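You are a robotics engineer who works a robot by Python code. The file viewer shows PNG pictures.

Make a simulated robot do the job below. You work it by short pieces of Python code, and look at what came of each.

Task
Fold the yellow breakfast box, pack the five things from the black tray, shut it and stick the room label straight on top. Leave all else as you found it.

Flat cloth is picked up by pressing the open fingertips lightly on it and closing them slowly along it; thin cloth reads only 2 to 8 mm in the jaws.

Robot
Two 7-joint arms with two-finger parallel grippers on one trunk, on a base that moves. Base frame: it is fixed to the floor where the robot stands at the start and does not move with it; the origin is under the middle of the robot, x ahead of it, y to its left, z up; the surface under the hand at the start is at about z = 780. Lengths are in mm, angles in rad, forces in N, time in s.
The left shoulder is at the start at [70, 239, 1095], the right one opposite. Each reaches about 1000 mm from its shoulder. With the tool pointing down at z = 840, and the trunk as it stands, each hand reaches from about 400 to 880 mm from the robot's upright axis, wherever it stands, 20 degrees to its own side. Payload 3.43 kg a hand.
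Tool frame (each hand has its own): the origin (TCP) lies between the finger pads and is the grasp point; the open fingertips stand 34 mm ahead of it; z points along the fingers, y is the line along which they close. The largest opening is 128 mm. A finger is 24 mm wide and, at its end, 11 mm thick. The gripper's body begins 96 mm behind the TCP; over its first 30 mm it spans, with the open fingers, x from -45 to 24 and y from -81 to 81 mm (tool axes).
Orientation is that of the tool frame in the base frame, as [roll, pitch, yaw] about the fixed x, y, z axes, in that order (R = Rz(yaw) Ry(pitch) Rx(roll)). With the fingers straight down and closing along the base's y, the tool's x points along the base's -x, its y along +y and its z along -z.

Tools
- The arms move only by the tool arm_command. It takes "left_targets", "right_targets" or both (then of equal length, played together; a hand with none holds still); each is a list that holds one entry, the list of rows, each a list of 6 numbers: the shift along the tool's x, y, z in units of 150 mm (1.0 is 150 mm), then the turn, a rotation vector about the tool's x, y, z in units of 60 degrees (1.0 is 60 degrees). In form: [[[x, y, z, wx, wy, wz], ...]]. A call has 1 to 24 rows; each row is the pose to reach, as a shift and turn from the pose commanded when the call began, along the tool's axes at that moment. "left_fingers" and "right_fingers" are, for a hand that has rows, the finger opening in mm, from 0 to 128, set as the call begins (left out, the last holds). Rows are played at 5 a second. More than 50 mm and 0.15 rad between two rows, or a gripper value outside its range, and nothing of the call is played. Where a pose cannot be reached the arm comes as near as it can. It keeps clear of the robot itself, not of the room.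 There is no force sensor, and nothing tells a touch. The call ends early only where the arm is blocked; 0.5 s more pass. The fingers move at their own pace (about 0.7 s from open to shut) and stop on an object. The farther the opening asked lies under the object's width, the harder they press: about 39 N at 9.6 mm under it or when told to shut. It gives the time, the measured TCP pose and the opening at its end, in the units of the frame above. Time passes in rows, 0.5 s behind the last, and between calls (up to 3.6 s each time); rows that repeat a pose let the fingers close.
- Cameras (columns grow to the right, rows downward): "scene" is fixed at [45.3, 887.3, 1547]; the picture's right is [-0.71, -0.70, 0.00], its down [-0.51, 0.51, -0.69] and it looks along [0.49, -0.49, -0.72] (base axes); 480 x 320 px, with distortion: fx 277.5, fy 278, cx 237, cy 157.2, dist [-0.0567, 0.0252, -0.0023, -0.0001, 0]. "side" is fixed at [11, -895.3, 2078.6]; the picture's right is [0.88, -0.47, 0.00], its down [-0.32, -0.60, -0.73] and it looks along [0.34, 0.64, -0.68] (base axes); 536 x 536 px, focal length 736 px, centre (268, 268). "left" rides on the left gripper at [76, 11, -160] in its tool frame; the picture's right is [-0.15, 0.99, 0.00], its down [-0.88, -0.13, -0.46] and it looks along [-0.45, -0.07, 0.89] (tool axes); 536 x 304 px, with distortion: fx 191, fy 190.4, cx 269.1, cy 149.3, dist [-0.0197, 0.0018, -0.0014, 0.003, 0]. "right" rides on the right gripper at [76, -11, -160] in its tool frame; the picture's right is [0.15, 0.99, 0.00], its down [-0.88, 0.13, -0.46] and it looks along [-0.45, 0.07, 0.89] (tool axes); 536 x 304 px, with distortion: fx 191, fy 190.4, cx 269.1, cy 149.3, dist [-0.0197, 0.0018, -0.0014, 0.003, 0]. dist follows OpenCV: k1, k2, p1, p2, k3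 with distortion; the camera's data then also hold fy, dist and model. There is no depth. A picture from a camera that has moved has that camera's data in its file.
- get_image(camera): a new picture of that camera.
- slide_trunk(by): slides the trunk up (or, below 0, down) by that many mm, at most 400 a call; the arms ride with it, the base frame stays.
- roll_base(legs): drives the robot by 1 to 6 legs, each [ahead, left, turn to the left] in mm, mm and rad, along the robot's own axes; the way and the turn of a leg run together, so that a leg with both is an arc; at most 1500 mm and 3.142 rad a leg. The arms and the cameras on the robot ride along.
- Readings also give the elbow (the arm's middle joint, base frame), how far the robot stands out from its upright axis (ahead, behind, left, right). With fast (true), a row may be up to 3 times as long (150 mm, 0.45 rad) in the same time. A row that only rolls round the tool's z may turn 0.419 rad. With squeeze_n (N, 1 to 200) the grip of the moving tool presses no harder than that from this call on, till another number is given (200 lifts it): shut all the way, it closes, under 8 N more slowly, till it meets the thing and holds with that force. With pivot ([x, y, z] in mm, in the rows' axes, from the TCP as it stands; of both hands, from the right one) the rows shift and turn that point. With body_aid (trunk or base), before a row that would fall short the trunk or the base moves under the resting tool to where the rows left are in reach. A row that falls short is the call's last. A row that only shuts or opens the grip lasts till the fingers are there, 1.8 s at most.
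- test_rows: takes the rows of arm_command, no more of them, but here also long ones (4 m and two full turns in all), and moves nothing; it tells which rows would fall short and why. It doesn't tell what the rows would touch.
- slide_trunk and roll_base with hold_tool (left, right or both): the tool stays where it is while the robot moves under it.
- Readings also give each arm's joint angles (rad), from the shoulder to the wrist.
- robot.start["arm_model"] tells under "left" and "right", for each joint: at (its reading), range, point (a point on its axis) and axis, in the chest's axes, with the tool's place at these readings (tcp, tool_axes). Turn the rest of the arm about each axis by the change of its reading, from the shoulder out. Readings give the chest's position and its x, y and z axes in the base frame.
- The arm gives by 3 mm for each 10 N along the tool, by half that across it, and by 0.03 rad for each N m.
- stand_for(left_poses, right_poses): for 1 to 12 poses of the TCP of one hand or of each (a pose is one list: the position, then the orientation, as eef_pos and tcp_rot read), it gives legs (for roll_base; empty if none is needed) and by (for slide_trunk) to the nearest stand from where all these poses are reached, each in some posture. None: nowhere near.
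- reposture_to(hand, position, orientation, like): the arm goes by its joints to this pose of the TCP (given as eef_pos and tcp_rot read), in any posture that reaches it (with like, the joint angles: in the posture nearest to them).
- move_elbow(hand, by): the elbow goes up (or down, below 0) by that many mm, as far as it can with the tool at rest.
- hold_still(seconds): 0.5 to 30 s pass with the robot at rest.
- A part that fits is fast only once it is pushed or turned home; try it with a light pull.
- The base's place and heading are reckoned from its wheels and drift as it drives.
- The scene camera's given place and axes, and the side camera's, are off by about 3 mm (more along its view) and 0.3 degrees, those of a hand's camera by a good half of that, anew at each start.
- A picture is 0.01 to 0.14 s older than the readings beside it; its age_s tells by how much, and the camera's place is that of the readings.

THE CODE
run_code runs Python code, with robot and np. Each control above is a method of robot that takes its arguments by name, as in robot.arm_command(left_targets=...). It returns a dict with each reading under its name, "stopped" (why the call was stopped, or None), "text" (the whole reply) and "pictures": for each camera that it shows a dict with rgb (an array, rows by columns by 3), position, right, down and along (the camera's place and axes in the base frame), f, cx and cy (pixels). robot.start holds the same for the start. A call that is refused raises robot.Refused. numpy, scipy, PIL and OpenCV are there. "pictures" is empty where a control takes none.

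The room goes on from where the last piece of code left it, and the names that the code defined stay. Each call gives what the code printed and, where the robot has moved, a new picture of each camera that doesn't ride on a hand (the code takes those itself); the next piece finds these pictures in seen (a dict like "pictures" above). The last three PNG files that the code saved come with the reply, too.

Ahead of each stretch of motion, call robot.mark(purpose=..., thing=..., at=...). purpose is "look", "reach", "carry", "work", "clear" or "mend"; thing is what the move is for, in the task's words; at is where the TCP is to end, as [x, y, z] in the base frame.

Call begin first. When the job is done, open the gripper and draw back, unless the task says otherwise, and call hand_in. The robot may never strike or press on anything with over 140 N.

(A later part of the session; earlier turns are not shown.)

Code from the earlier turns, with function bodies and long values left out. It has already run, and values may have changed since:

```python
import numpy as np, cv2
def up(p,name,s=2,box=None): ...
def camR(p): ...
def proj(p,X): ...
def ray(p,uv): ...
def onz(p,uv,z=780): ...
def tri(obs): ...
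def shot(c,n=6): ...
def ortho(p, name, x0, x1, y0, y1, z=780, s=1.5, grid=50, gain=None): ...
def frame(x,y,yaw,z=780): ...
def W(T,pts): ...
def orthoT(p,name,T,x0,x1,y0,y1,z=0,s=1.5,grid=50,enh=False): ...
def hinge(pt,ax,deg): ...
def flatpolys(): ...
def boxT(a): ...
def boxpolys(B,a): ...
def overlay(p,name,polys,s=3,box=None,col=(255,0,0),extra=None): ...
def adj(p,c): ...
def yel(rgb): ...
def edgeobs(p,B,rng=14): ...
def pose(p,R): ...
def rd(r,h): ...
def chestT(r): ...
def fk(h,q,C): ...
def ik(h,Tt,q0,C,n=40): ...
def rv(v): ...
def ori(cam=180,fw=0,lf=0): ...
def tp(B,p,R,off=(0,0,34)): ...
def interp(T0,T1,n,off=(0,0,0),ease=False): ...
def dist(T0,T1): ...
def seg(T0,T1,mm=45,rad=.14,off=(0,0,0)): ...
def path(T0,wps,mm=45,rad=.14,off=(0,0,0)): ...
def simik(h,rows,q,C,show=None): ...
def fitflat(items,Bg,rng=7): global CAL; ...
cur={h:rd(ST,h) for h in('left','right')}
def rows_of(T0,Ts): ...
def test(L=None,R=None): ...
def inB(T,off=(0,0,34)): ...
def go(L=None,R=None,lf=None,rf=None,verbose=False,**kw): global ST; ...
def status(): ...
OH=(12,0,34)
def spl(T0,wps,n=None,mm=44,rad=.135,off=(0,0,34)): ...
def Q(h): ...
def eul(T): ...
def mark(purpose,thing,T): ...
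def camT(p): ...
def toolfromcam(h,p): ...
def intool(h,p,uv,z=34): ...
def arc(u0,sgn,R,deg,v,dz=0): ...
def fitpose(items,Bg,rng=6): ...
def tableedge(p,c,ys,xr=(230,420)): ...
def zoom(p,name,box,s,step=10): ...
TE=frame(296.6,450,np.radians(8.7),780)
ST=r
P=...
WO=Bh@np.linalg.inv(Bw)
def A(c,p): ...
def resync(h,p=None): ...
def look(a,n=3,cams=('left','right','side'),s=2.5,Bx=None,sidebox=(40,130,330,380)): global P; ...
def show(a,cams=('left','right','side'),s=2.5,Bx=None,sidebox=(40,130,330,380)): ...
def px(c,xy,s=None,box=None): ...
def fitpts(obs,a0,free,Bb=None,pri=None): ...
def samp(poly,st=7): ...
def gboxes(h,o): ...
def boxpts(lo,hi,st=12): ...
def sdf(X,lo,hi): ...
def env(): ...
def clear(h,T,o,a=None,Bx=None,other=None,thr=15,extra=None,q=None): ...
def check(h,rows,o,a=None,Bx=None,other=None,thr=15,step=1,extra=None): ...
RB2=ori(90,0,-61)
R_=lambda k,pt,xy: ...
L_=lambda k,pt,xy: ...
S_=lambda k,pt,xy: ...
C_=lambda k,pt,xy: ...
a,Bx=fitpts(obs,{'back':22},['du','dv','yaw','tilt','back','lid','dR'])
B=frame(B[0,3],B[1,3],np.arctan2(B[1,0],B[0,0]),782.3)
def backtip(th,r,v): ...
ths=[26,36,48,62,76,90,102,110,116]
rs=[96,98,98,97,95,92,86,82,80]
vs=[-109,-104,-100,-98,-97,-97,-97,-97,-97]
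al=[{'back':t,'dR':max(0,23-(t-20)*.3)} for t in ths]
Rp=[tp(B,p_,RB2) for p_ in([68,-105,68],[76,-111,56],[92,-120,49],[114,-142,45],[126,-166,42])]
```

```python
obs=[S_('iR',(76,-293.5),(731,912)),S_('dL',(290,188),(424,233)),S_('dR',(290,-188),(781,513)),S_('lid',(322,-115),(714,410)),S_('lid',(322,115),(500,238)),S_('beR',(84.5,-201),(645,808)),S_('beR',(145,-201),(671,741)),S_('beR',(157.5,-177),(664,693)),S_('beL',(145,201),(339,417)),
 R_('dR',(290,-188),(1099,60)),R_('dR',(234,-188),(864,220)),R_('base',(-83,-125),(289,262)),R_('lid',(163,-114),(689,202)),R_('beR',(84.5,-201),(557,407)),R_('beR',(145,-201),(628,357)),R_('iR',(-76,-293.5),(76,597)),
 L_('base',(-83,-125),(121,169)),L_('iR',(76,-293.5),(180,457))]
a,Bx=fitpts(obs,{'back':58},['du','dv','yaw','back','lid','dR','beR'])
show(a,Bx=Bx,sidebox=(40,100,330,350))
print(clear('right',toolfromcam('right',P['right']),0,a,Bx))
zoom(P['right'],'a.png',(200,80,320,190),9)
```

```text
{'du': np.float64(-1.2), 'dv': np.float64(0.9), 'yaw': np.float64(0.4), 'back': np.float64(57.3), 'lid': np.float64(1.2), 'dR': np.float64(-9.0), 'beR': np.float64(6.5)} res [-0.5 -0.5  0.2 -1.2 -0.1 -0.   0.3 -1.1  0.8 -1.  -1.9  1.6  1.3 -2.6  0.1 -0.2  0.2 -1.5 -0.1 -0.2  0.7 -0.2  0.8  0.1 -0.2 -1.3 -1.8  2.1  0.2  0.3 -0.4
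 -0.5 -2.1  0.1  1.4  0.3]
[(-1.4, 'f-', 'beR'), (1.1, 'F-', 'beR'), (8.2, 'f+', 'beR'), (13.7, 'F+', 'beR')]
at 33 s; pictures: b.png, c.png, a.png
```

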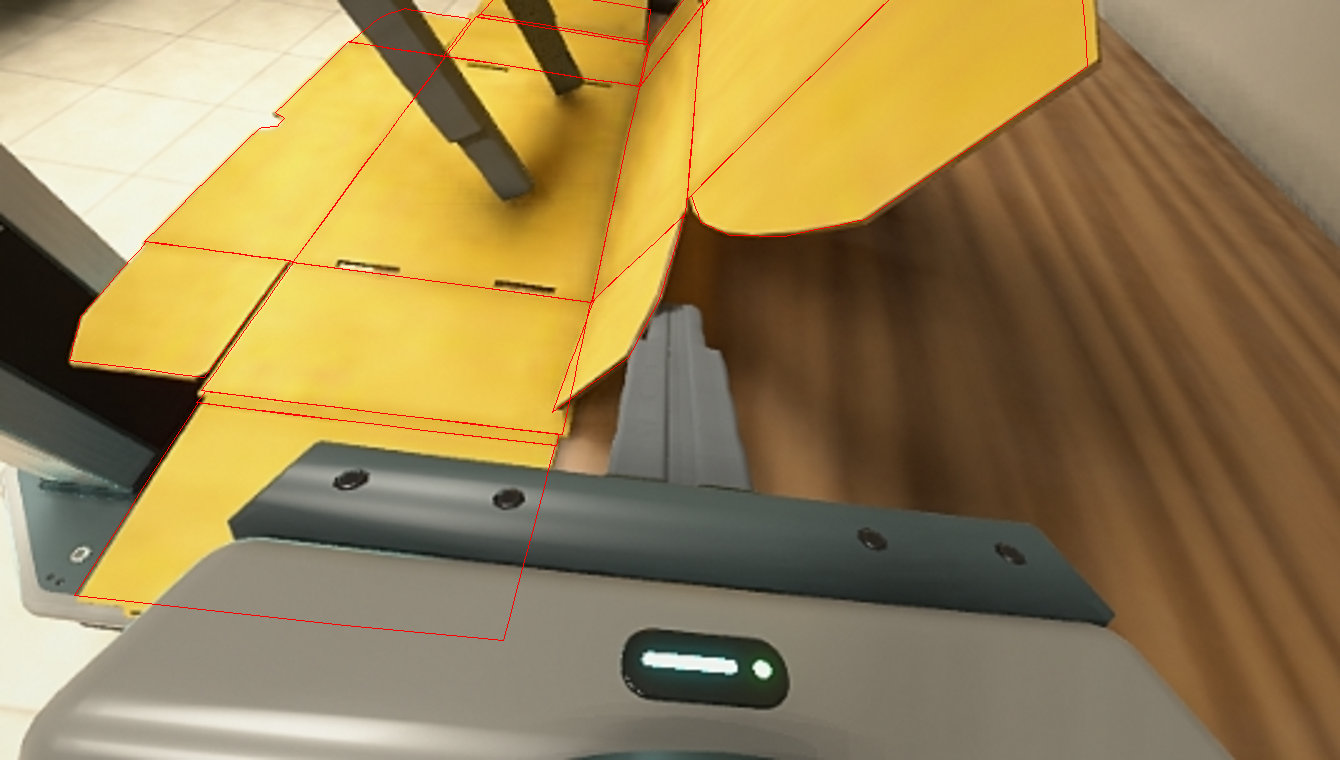

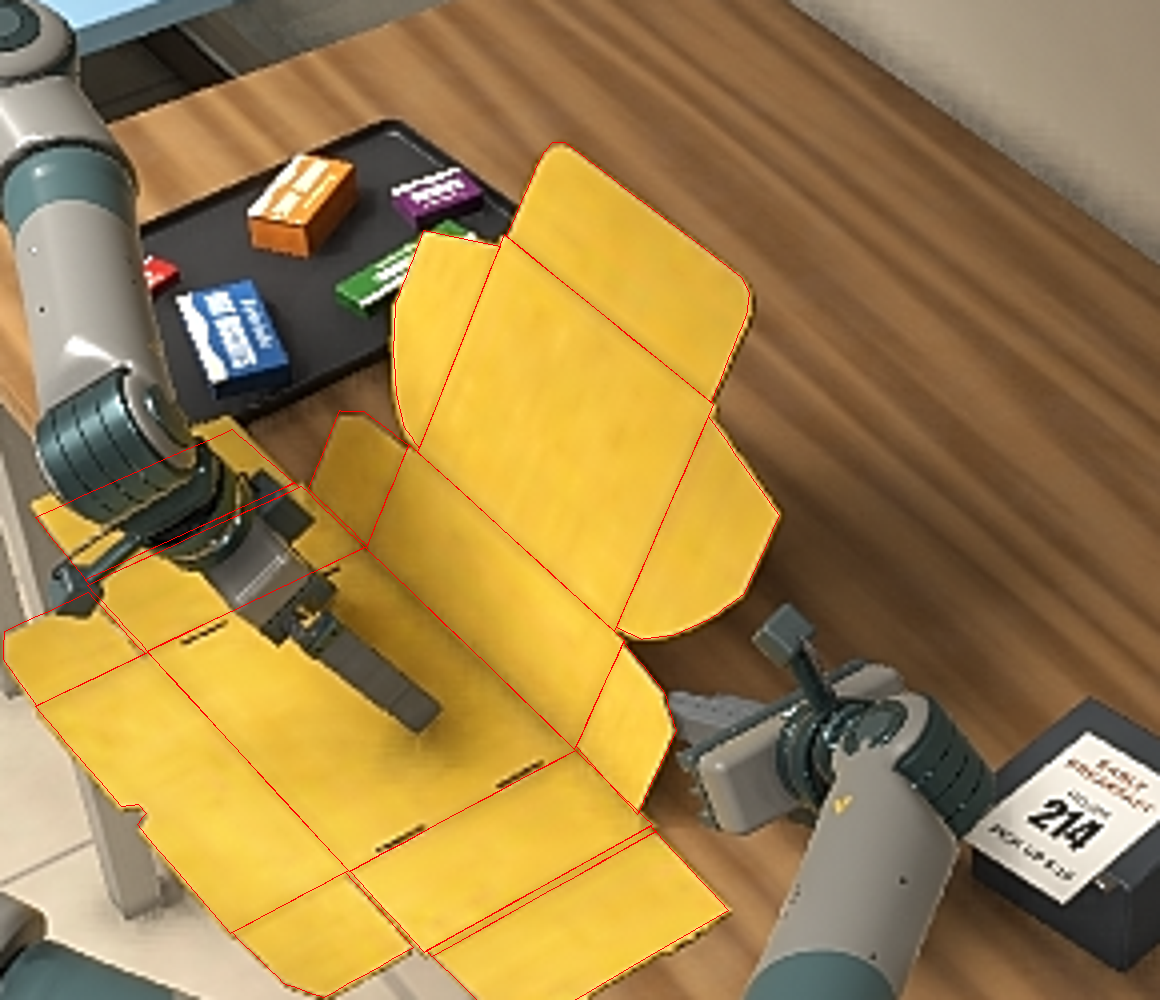

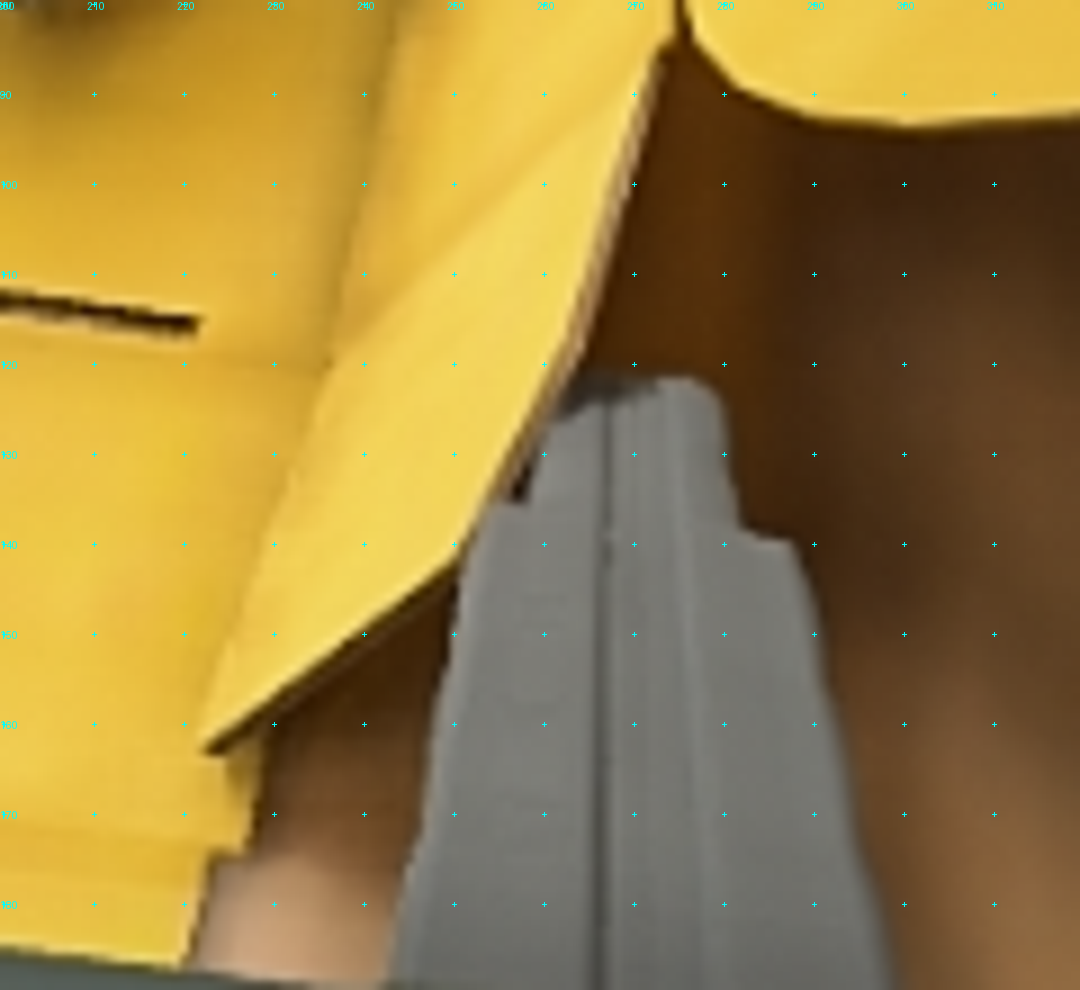

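```python
B=frame(Bx[0,3],Bx[1,3],np.arctan2(Bx[1,0],Bx[0,0]),782.3)
print('table edge in box frame',W(np.linalg.inv(B)@WO@TE,[[0,300,0],[0,0,0],[0,-300,0]]))
C=chestT(ST)
for fw,v0,u0 in((55,0,-5),(55,40,-5),(50,40,-5),(60,40,0)):
    Th=tp(B,[u0,v0,0],ori(180,fw),OH)
    q=simik('left',seg(cur['left'],Th),Q('left'),C,str((fw,v0,u0)))
    for th in(150,160):
        for ld in range(0,-70,-3):
            c=[x for x in clear('left',Th,128,{'back':th,'lid':ld},thr=25,q=q) if x[2] not in('base','table','oL','oR','front','feL','feR')]
            if not c or c[0][0]>0: break
        print('   ',th,'lid',ld,c[:3])
```

```text
table edge in box frame [[ -24.909  295.742   -2.3  ]
 [ -37.725   -3.984   -2.3  ]
 [ -50.542 -303.71    -2.3  ]]
(55, 0, -5) left n 4 err 0.1 margin 0.07 [ 1.74 -0.06 -2.29  2.44  0.63 -1.84  2.69] elbow [ 300.  622. 1148.]
    150 lid -48 [(0.6, 'fore', 'tuck'), (19.7, 'f+', 'lid'), (19.7, 'f-', 'lid')]
    160 lid -57 [(1.5, 'fore', 'tuck'), (5.9, 'f+', 'lid'), (5.9, 'f-', 'lid')]
(55, 40, -5) left n 4 err 0.7 margin 0.00 [ 1.76  0.01 -2.37  2.51  0.55 -1.84  2.71] elbow [ 296.  653. 1152.]
    150 lid -45 [(5.8, 'fore', 'tuck'), (19.7, 'f+', 'lid'), (19.7, 'f-', 'lid')]
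    160 lid -54 [(5.0, 'fore', 'tuck'), (6.0, 'f+', 'lid'), (6.0, 'f-', 'lid')]
(50, 40, -5) left n 3 err 0.1 margin 0.01 [ 1.64  0.19 -2.17  2.51  0.55 -1.86  2.44] elbow [ 284.  726. 1106.]
    150 lid -39 [(6.8, 'fore', 'tuck'), (18.9, 'f+', 'lid'), (18.9, 'f-', 'lid')]
    160 lid -51 [(5.4, 'f+', 'lid'), (5.4, 'f-', 'lid'), (5.5, 'f+', 'back')]
(60, 40, 0) left n 4 err 0.1 margin 0.00 [ 1.64  0.05 -2.34  2.5   0.43 -2.    2.62] elbow [ 297.  671. 1103.]
    150 lid -45 [(4.4, 'fore', 'tuck'), (17.7, 'f+', 'lid'), (17.7, 'f-', 'lid')]
    160 lid -57 [(3.8, 'f+', 'lid'), (3.8, 'f-', 'lid'), (4.1, 'f+', 'back')]
at 33 s; pictures: none, as the robot has not moved
```

```python
for fw,v0,u0 in((45,5,-13),(42,5,-13),(48,0,-13)):
    Th=tp(B,[u0,v0,0],ori(180,fw),OH)
    q=simik('left',seg(cur['left'],Th),Q('left'),C,str((fw,v0,u0)))
    for th in(130,150,160,165):
        for ld in range(0,-80,-3):
            c=[x for x in clear('left',Th,128,{'back':th,'lid':ld},thr=25,q=q) if x[2] not in('base','table','oL','oR','front','feL','feR')]
            if not c or c[0][0]>0: break
        print('   ',th,'lid',ld,c[:3])
def ext(R,n):  # half extent of the closed fingertip along n
    return abs(R[:,0]@n)*12+abs(R[:,1]@n)*11
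def walltip(th,r,v,R,sg=1):
    t=np.radians(th);n=np.array([sg*np.sin(t),0,-np.cos(t)]);e=np.array([sg*np.cos(t),0,np.sin(t)])
    corner=-(np.sign(R[:,0]@n)*12*R[:,0]+np.sign(R[:,1]@n)*11*R[:,1])
    return np.array([sg*82,v,0])+r*e+(1.5+ext(R,n))*n
RB3=rv([0,0,10])@ori(90,0,-70)
RH4=ori(180,45)
l0=inB(cur['left'],OH)
Lp=[tp(B,[l0[0]-3,l0[1],6],ori(180,31),OH),tp(B,[2,14,9],ori(180,38),OH),tp(B,[-12,5,5],RH4,OH),tp(B,[-12,5,-2],RH4,OH),tp(B,[-12,5,-8],RH4,OH)]
R1=[tp(B,[128,-158,39],ori(90,0,-64)),tp(B,[129,-145,37],ori(90,0,-66)),tp(B,[129,-132,36],rv([0,0,2])@ori(90,0,-68)),tp(B,[128,-118,36],rv([0,0,4])@ori(90,0,-69)),tp(B,[126,-106,36],rv([0,0,6])@ori(90,0,-70))]
ths=[68,82,96,110,124,137,148,156,162];rs=[48,52,56,60,62,63,63,63,63]
R2=[tp(B,walltip(t,r_,-96,RB3),RB3) for t,r_ in zip(ths,rs)]
al=[{'back':57,'dR':-9}]*5+[{'back':t,'dR':-9,'lid':min(0,108-t)} for t in ths]
check('right',R1+R2,0,al,other=(Lp[-1],128),thr=12)
test(Lp+[Lp[-1]]*9,R1+R2)
```

```text
(45, 5, -13) left n 3 err 0.1 margin 0.07 [ 1.61  0.16 -2.04  2.45  0.69 -1.82  2.37] elbow [ 289.  710. 1100.]
    130 lid -21 [(5.4, 'fore', 'tuck')]
    150 lid -45 [(3.6, 'fore', 'tuck'), (23.3, 'f+', 'lid'), (23.3, 'f-', 'lid')]
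    160 lid -57 [(6.2, 'fore', 'tuck'), (10.2, 'f+', 'lid'), (10.2, 'f-', 'lid')]
    165 lid -60 [(0.4, 'fore', 'tuck'), (4.0, 'f+', 'back'), (4.0, 'f+', 'lid')]
(42, 5, -13) left n 2 err 0.1 margin 0.08 [ 1.55  0.21 -1.94  2.43  0.71 -1.82  2.27] elbow [ 282.  732. 1078.]
    130 lid -18 [(2.5, 'fore', 'tuck'), (29.9, 'fore', 'lid')]
    150 lid -45 [(7.3, 'fore', 'tuck'), (22.8, 'f+', 'back'), (22.8, 'f+', 'lid')]
    160 lid -57 [(9.0, 'fore', 'tuck'), (9.9, 'f+', 'back'), (9.9, 'f+', 'lid')]
    165 lid -60 [(1.4, 'fore', 'tuck'), (3.9, 'f+', 'back'), (3.9, 'f+', 'lid')]
(48, 0, -13) left n 3 err 0.1 margin 0.07 [ 1.67  0.08 -2.13  2.45  0.67 -1.82  2.49] elbow [ 295.  679. 1121.]
    130 lid -24 [(3.1, 'fore', 'tuck')]
    150 lid -48 [(4.3, 'fore', 'tuck'), (23.7, 'f+', 'lid'), (23.7, 'f-', 'lid')]
    160 lid -57 [(1.7, 'fore', 'tuck'), (10.4, 'f+', 'lid'), (10.4, 'f-', 'lid')]
    165 lid -63 [(4.1, 'f+', 'back'), (4.1, 'f+', 'lid'), (4.1, 'f-', 'back')]
0 [ 128. -158.   39.] F-/beR:-7 f-/beR:-3 f+/beR:4 F+/beR:6
1 [ 129. -145.   37.] F-/beR:-8 f-/beR:-0 F+/beR:5 f+/beR:5
2 [ 129. -132.   36.] F-/beR:-8 f-/beR:0 f-/back:5 F+/beR:6 f+/beR:7
3 [ 128. -118.   36.] F-/beR:-8 f-/beR:0 f-/back:1 F+/beR:6 f+/beR:7 f+/back:10 fore/label:20
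4 [ 126. -106.   36.] F-/beR:-8 f-/beR:-1 f-/back:-1 F+/beR:5 f+/beR:7 f+/back:7 F+/dR:10 F-/back:10
5 [115. -96.  38.] F-/beR:-3 f-/back:1 F-/back:1 f-/beR:1 f+/back:11 F+/back:11 F+/beR:11 f+/beR:11
6 [104. -96.  49.] F-/beR:-0 f-/back:1 F-/back:2 f-/beR:4 F-/dR:9 f-/lid:11 f+/back:12 f-/dR:12
7 [ 89. -96.  57.] f-/back:1 F-/beR:2 F-/back:3 F-/dR:3 f-/beR:5 f-/lid:7 f-/dR:9 f+/back:12
8 [ 75. -96.  61.] f-/back:2 F-/beR:5 f-/beR:7 F-/dR:8 f-/lid:9 F-/back:10 f+/back:11
9 [ 61. -96.  60.] f-/back:2 F-/beR:7 f-/beR:8 f+/back:10 F-/dR:11 f-/lid:11
10 [ 47. -96.  55.] f-/back:1 f+/back:8 f-/beR:8 F-/beR:9 F-/dR:11
11 [ 37. -96.  47.] f-/back:2 f+/back:7 f-/beR:9 F-/beR:10 F-/dR:11 f-/lid:12
12 [ 31. -96.  40.] f-/back:2 f+/back:6 f-/beR:9 F-/dR:10 F-/beR:11 f-/lid:11
13 [ 27. -96.  34.] f-/back:1 f+/back:5 F-/dR:9 f-/beR:9 f-/lid:10 F-/beR:11
every row is in reach
at 33 s; pictures: scene, side
```

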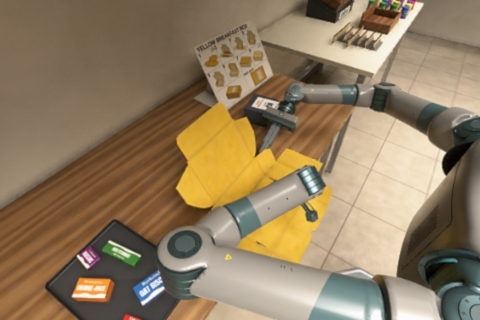

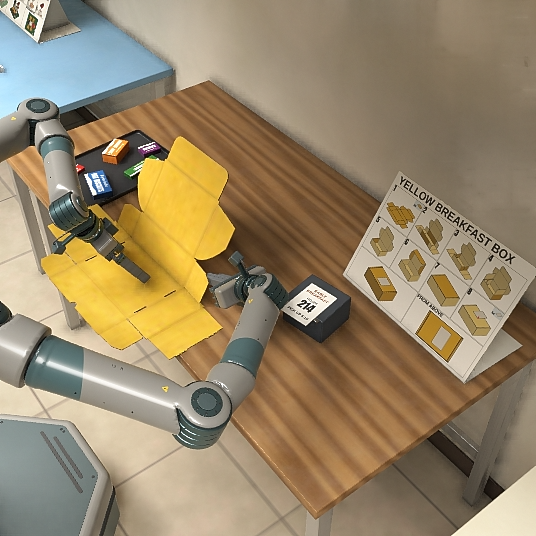

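```python
RH4=ori(180,43)
Lp=[tp(B,[l0[0]-3,l0[1],6],ori(180,31),OH),tp(B,[2,14,9],ori(180,37),OH),tp(B,[-12,5,5],RH4,OH),tp(B,[-12,5,-2],RH4,OH),tp(B,[-12,5,-8.5],RH4,OH)]
R1=[tp(B,[138,-160,40],ori(90,0,-62)),tp(B,[141,-143,37],ori(90,0,-64)),tp(B,[140,-125,35],rv([0,0,1])@ori(90,0,-66)),tp(B,[137,-107,34],rv([0,0,3])@ori(90,0,-68)),tp(B,[129,-96,34],rv([0,0,6])@ori(90,0,-69))]
R2=[tp(B,walltip(t,r_,-92,RB3),RB3) for t,r_ in zip(ths,rs)]
check('right',R1+R2[:1],0,al,thr=12)
mark('work','yellow breakfast box (crease the back wall)',R2[-1])
go(Lp,R1+R2[:5])
look({'back':124,'lid':-15,'dR':-9},sidebox=(40,100,330,350))
```

```text
0 [ 138. -160.   40.] F-/beR:0 f-/beR:3
1 [ 141. -143.   37.] F-/beR:-0 f-/beR:6
2 [ 140. -125.   35.] F-/beR:-1 f-/beR:6
3 [ 137. -107.   34.] F-/beR:-2 f-/beR:6 f-/back:7 F-/back:10 F-/dR:11
4 [129. -96.  34.] F-/beR:-6 F-/back:1 f-/back:1 f-/beR:1 F+/dR:8 F-/dR:8 F+/beR:8 F+/back:9
5 [115. -92.  38.] F-/beR:-3 F-/back:-2 f-/back:1 f-/beR:3 f+/back:11 F+/back:11 F+/beR:11 F-/dR:11
TEXT: ["left joints allow a turn about the tool's z of: [2.618, -0.873]", "right joints allow a turn about the tool's z of: [5.236, -1.92]"]
t 35.3 left tip [-5.7  4.5  9.3] err [-2.4 -0.5  9.6] rot [ 0.    -0.025 -0.002] op 127.7 [ 1.56  0.18 -1.98  2.45  0.68 -1.87  2.32]
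t 35.3 right tip [ 59.4 -93.   60.8] err [-1.4 -1.   0.3] rot [-0.005 -0.008 -0.005] op 0.0 [ 0.97  0.81 -1.09  1.69 -0.85  1.05 -1.28]
at 35 s; pictures: scene, side, a.png, b.png, c.png
```

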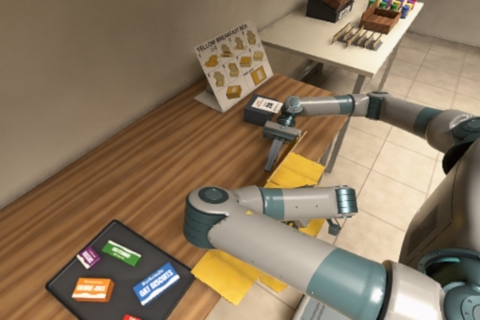

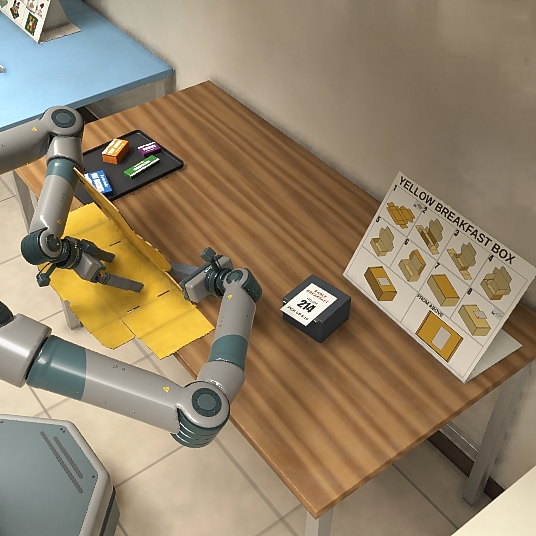

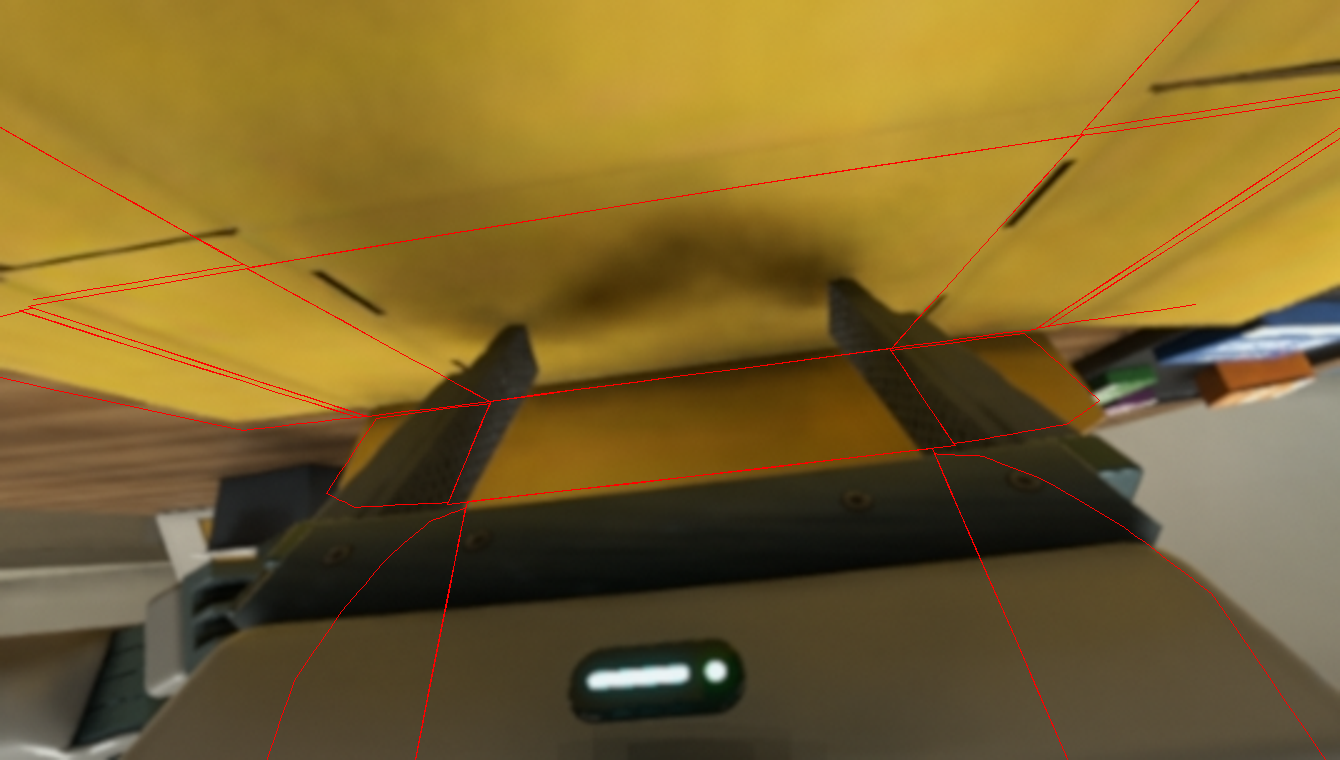

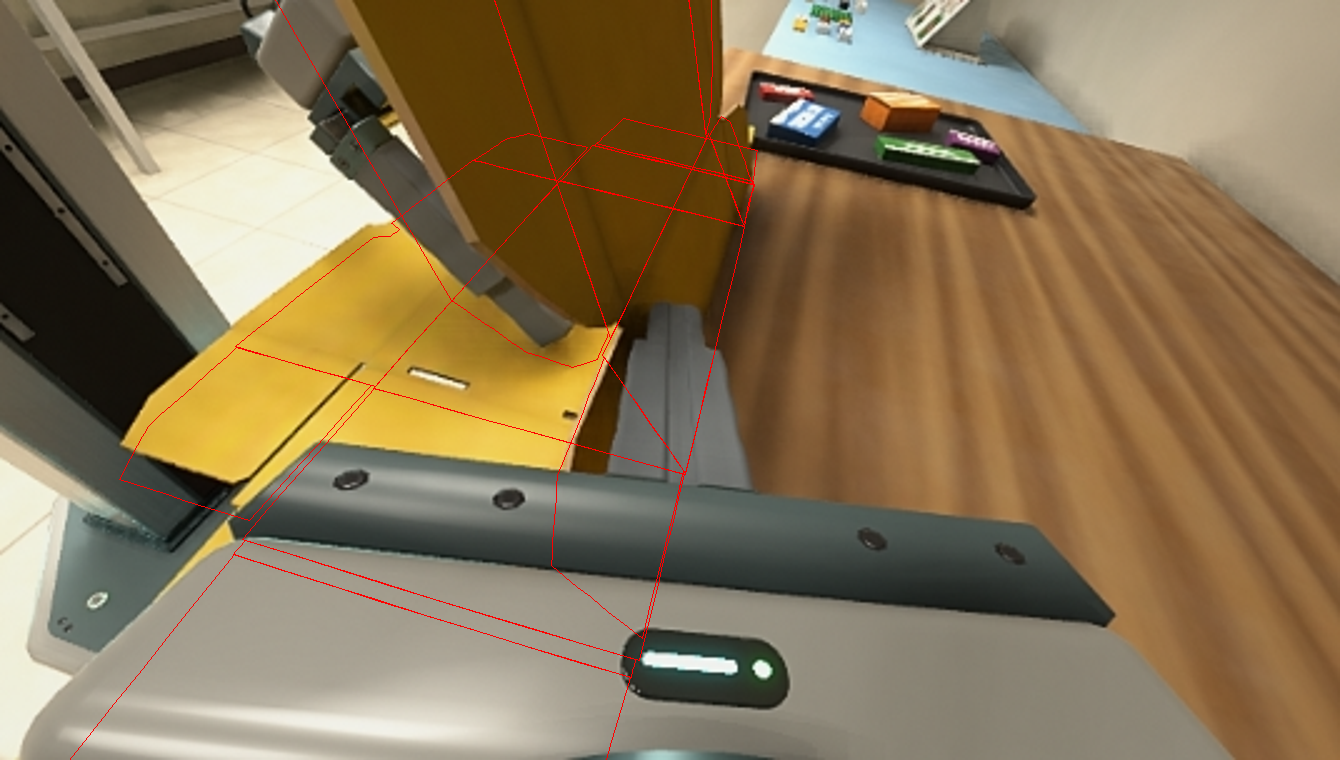

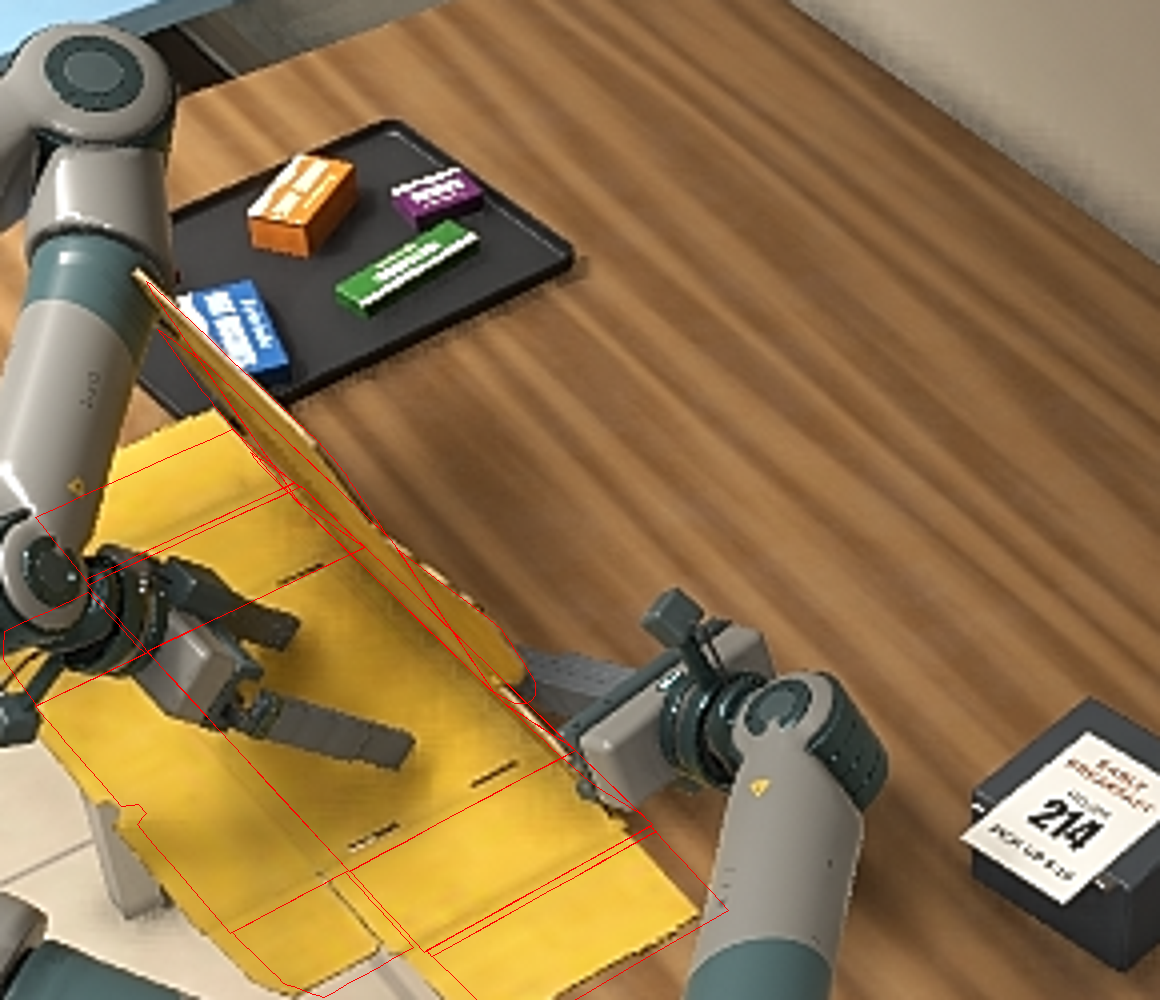

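```python
obs=[S_('iR',(76,-293.5),(698,914)),S_('iL',(76,293.5),(214,410)),S_('base',(43.5,-120),(494,773)),S_('base',(-43.5,-120),(373,837)),S_('base',(43.5,120),(300,574)),
 R_('base',(-83,-125),(362,365)),R_('base',(-43.5,-120),(439,378)),R_('feR',(-145,-201),(121,445)),R_('dR',(234,-188),(472,241)),R_('back',(162,-124),(617,326)),
 L_('base',(-83,-125),(237,231)),L_('base',(-83,125),(1150,89)),L_('iR',(76,-293.5),(240,423)),L_('base',(-43.5,-120),(346,291)),L_('base',(-43.5,120),(1041,192)),L_('beL',(145,201),(1103,411))]
a,Bx=fitpts(obs,{'back':115,'dR':-9,'oL':5},['du','dv','yaw','back','lid','oL','tilt'])
show(a,Bx=Bx,sidebox=(40,100,330,350))
print(clear('right',toolfromcam('right',P['right']),0,a,Bx))
print(clear('left',toolfromcam('left',P['left']),128,a,Bx,thr=25,q=Q('left')))
```

```text
{'du': np.float64(-11.5), 'dv': np.float64(10.2), 'yaw': np.float64(-0.8), 'back': np.float64(111.3), 'lid': np.float64(-1.5), 'oL': np.float64(5.4), 'tilt': np.float64(0.0)} res [ 0.1 -0.1 -0.1  0.  -0.1  0.3 -0.3  0.1 -0.1 -0.1  0.3  0.2 -0.8  0.4 -1.1  0.6  0.  -0.6  0.   0.3 -0.7  2.   3.3  2.4 -3.   0.3  2.1  2.6 -0.1  2.9  6.4
  0.6]
[(-0.8, 'f-', 'back'), (2.9, 'f-', 'beR'), (3.1, 'F-', 'beR'), (5.4, 'F-', 'dR'), (6.3, 'f-', 'lid'), (9.2, 'f+', 'back'), (9.2, 'f-', 'dR'), (13.1, 'f+', 'beR'), (13.6, 'F-', 'back')]
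[(0.7, 'f-', 'table'), (0.9, 'f+', 'table'), (1.0, 'f+', 'base'), (1.9, 'f-', 'base'), (12.6, 'fore', 'tuck'), (23.0, 'F-', 'base'), (23.2, 'F+', 'base'), (24.3, 'F-', 'table'), (24.7, 'F+', 'table'), (31.6, 'fore', 'lid')]
at 35 s; pictures: a.png, b.png, c.png
```

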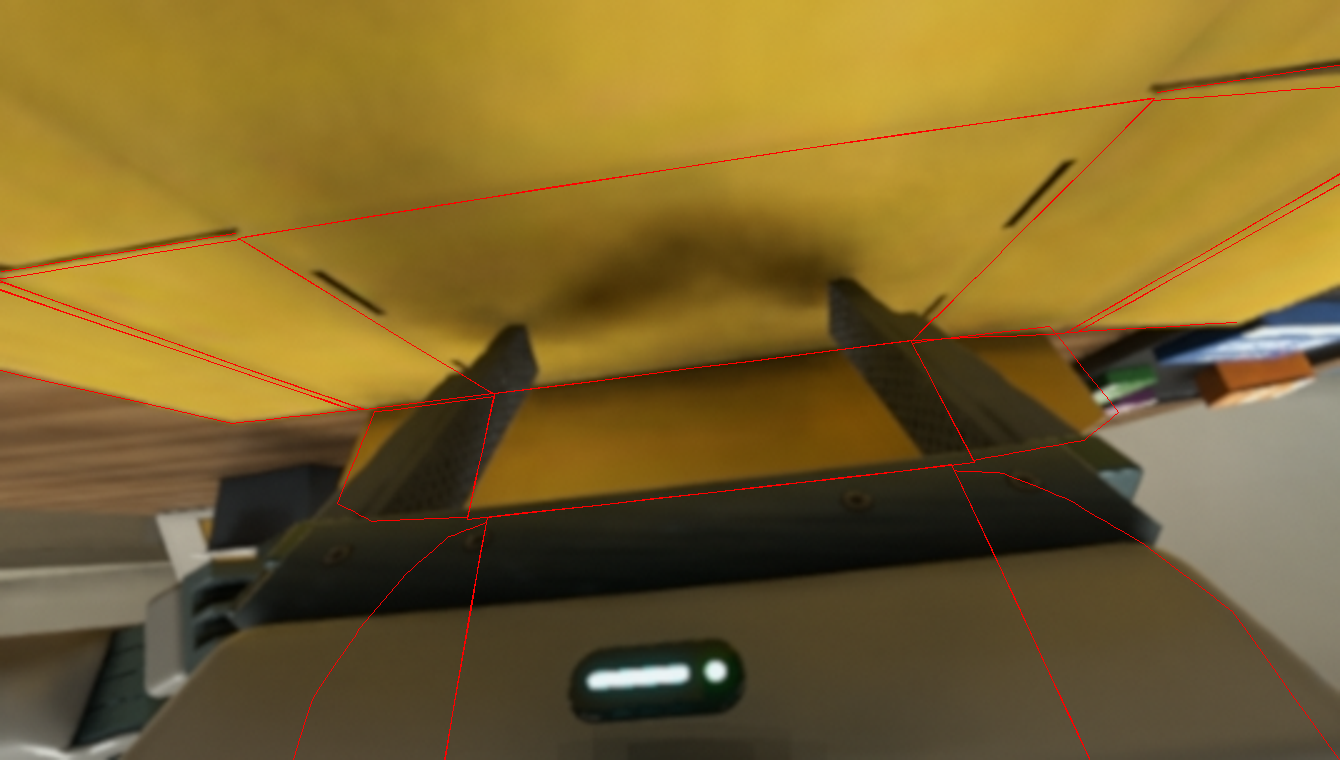

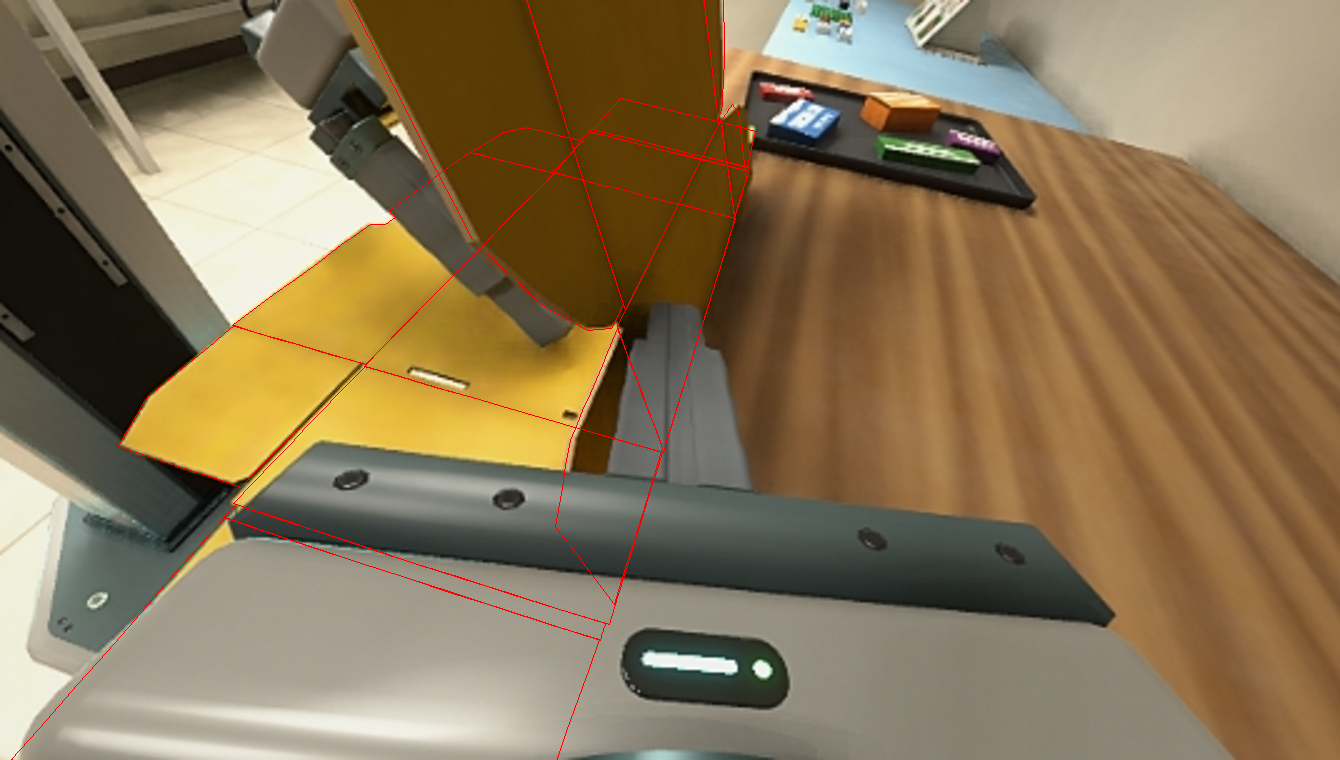

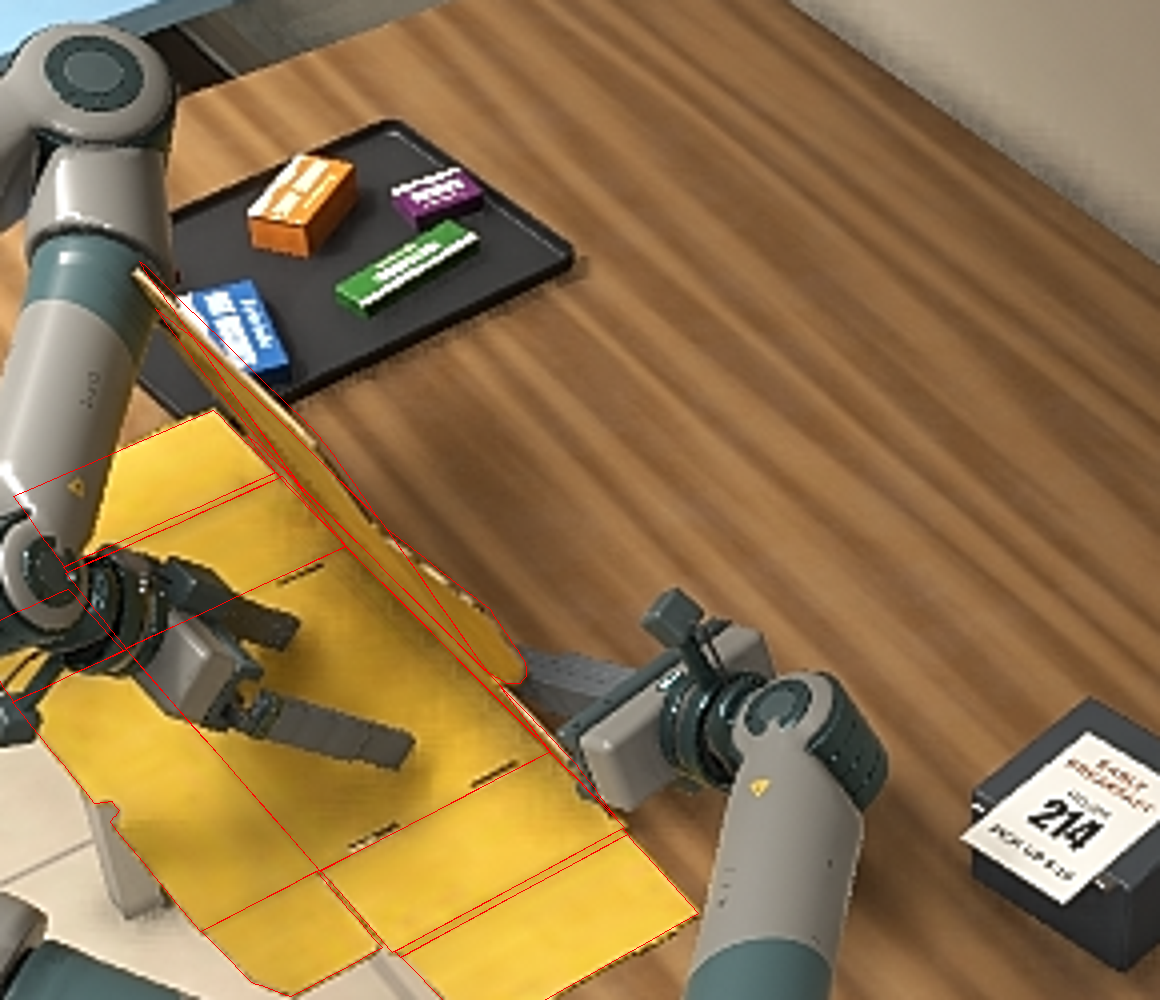

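```python
B=frame(Bx[0,3],Bx[1,3],np.arctan2(Bx[1,0],Bx[0,0]),782.3)
Tl=toolfromcam('left',P['left'])
for th in(154,157,160,163):
    print(th,[x for x in clear('left',Tl,128,{'back':th,'lid':105-th},thr=12) if x[2] not in('base','table')][:3])
ths=[120,131,141,150,156,160]
R2=[tp(B,walltip(t,62,-97,RB3)+[1.5,1,-1],RB3) for t in ths]
check('right',R2,0,[{'back':t,'dR':-9,'lid':106-t} for t in ths],other=(Tl,128),thr=12)
mark('work','yellow breakfast box (crease the back wall)',R2[-1])
go(None,R2+[R2[-1]]*5)
look({'back':158,'lid':-50,'dR':-9,'oL':5},sidebox=(40,100,330,350))
```

```text
154 [(10.7, 'f-', 'lid'), (10.8, 'f-', 'back'), (11.9, 'f+', 'lid')]
157 [(6.8, 'f-', 'back'), (6.8, 'f-', 'lid'), (8.0, 'f+', 'lid')]
160 [(2.9, 'f-', 'lid'), (3.0, 'f-', 'back'), (4.2, 'f+', 'back')]
163 [(-0.8, 'f-', 'back'), (-0.8, 'f-', 'lid'), (0.5, 'f+', 'back')]
0 [ 66. -96.  61.] f-/back:2 F-/beR:7 f-/beR:8 F-/dR:11 f+/back:11 f-/lid:12
1 [ 55. -96.  57.] f-/back:3 F-/beR:9 f-/beR:9 f+/back:10
2 [ 46. -96.  51.] f-/back:2 f+/back:9 f-/beR:9 F-/beR:10
3 [ 38. -96.  44.] f-/back:1 f+/back:7 f-/beR:9 F-/beR:10 f-/o_f-:30
4 [ 33. -96.  39.] f-/back:1 f+/back:6 f-/beR:8 F-/beR:11 F-/dR:12 f-/o_f-:25 f+/o_f-:29 f-/o_F-:31
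5 [ 31. -96.  35.] f-/back:2 f+/back:5 f-/beR:8 F-/beR:11 F-/dR:11 f-/o_f-:23 f+/o_f-:26 f-/o_F-:28
TEXT: ["right joints allow a turn about the tool's z of: [5.411, -1.92]"]
t 37.6 left tip [ 4.5 -6.5  9.9] err [-3.8 -1.4 10.3] rot [-0.    -0.018 -0.023] op 127.8 [ 1.56  0.18 -1.99  2.46  0.67 -1.85  2.31]
t 37.6 right tip [ 37.2 -99.2  42.5] err [ 6.7 -3.2  7.7] rot [ 0.011 -0.019 -0.025] op 0.0 [ 0.88  0.87 -1.09  1.83 -0.88  0.93 -1.28]
at 38 s; pictures: scene, side, a.png, b.png, c.png
```

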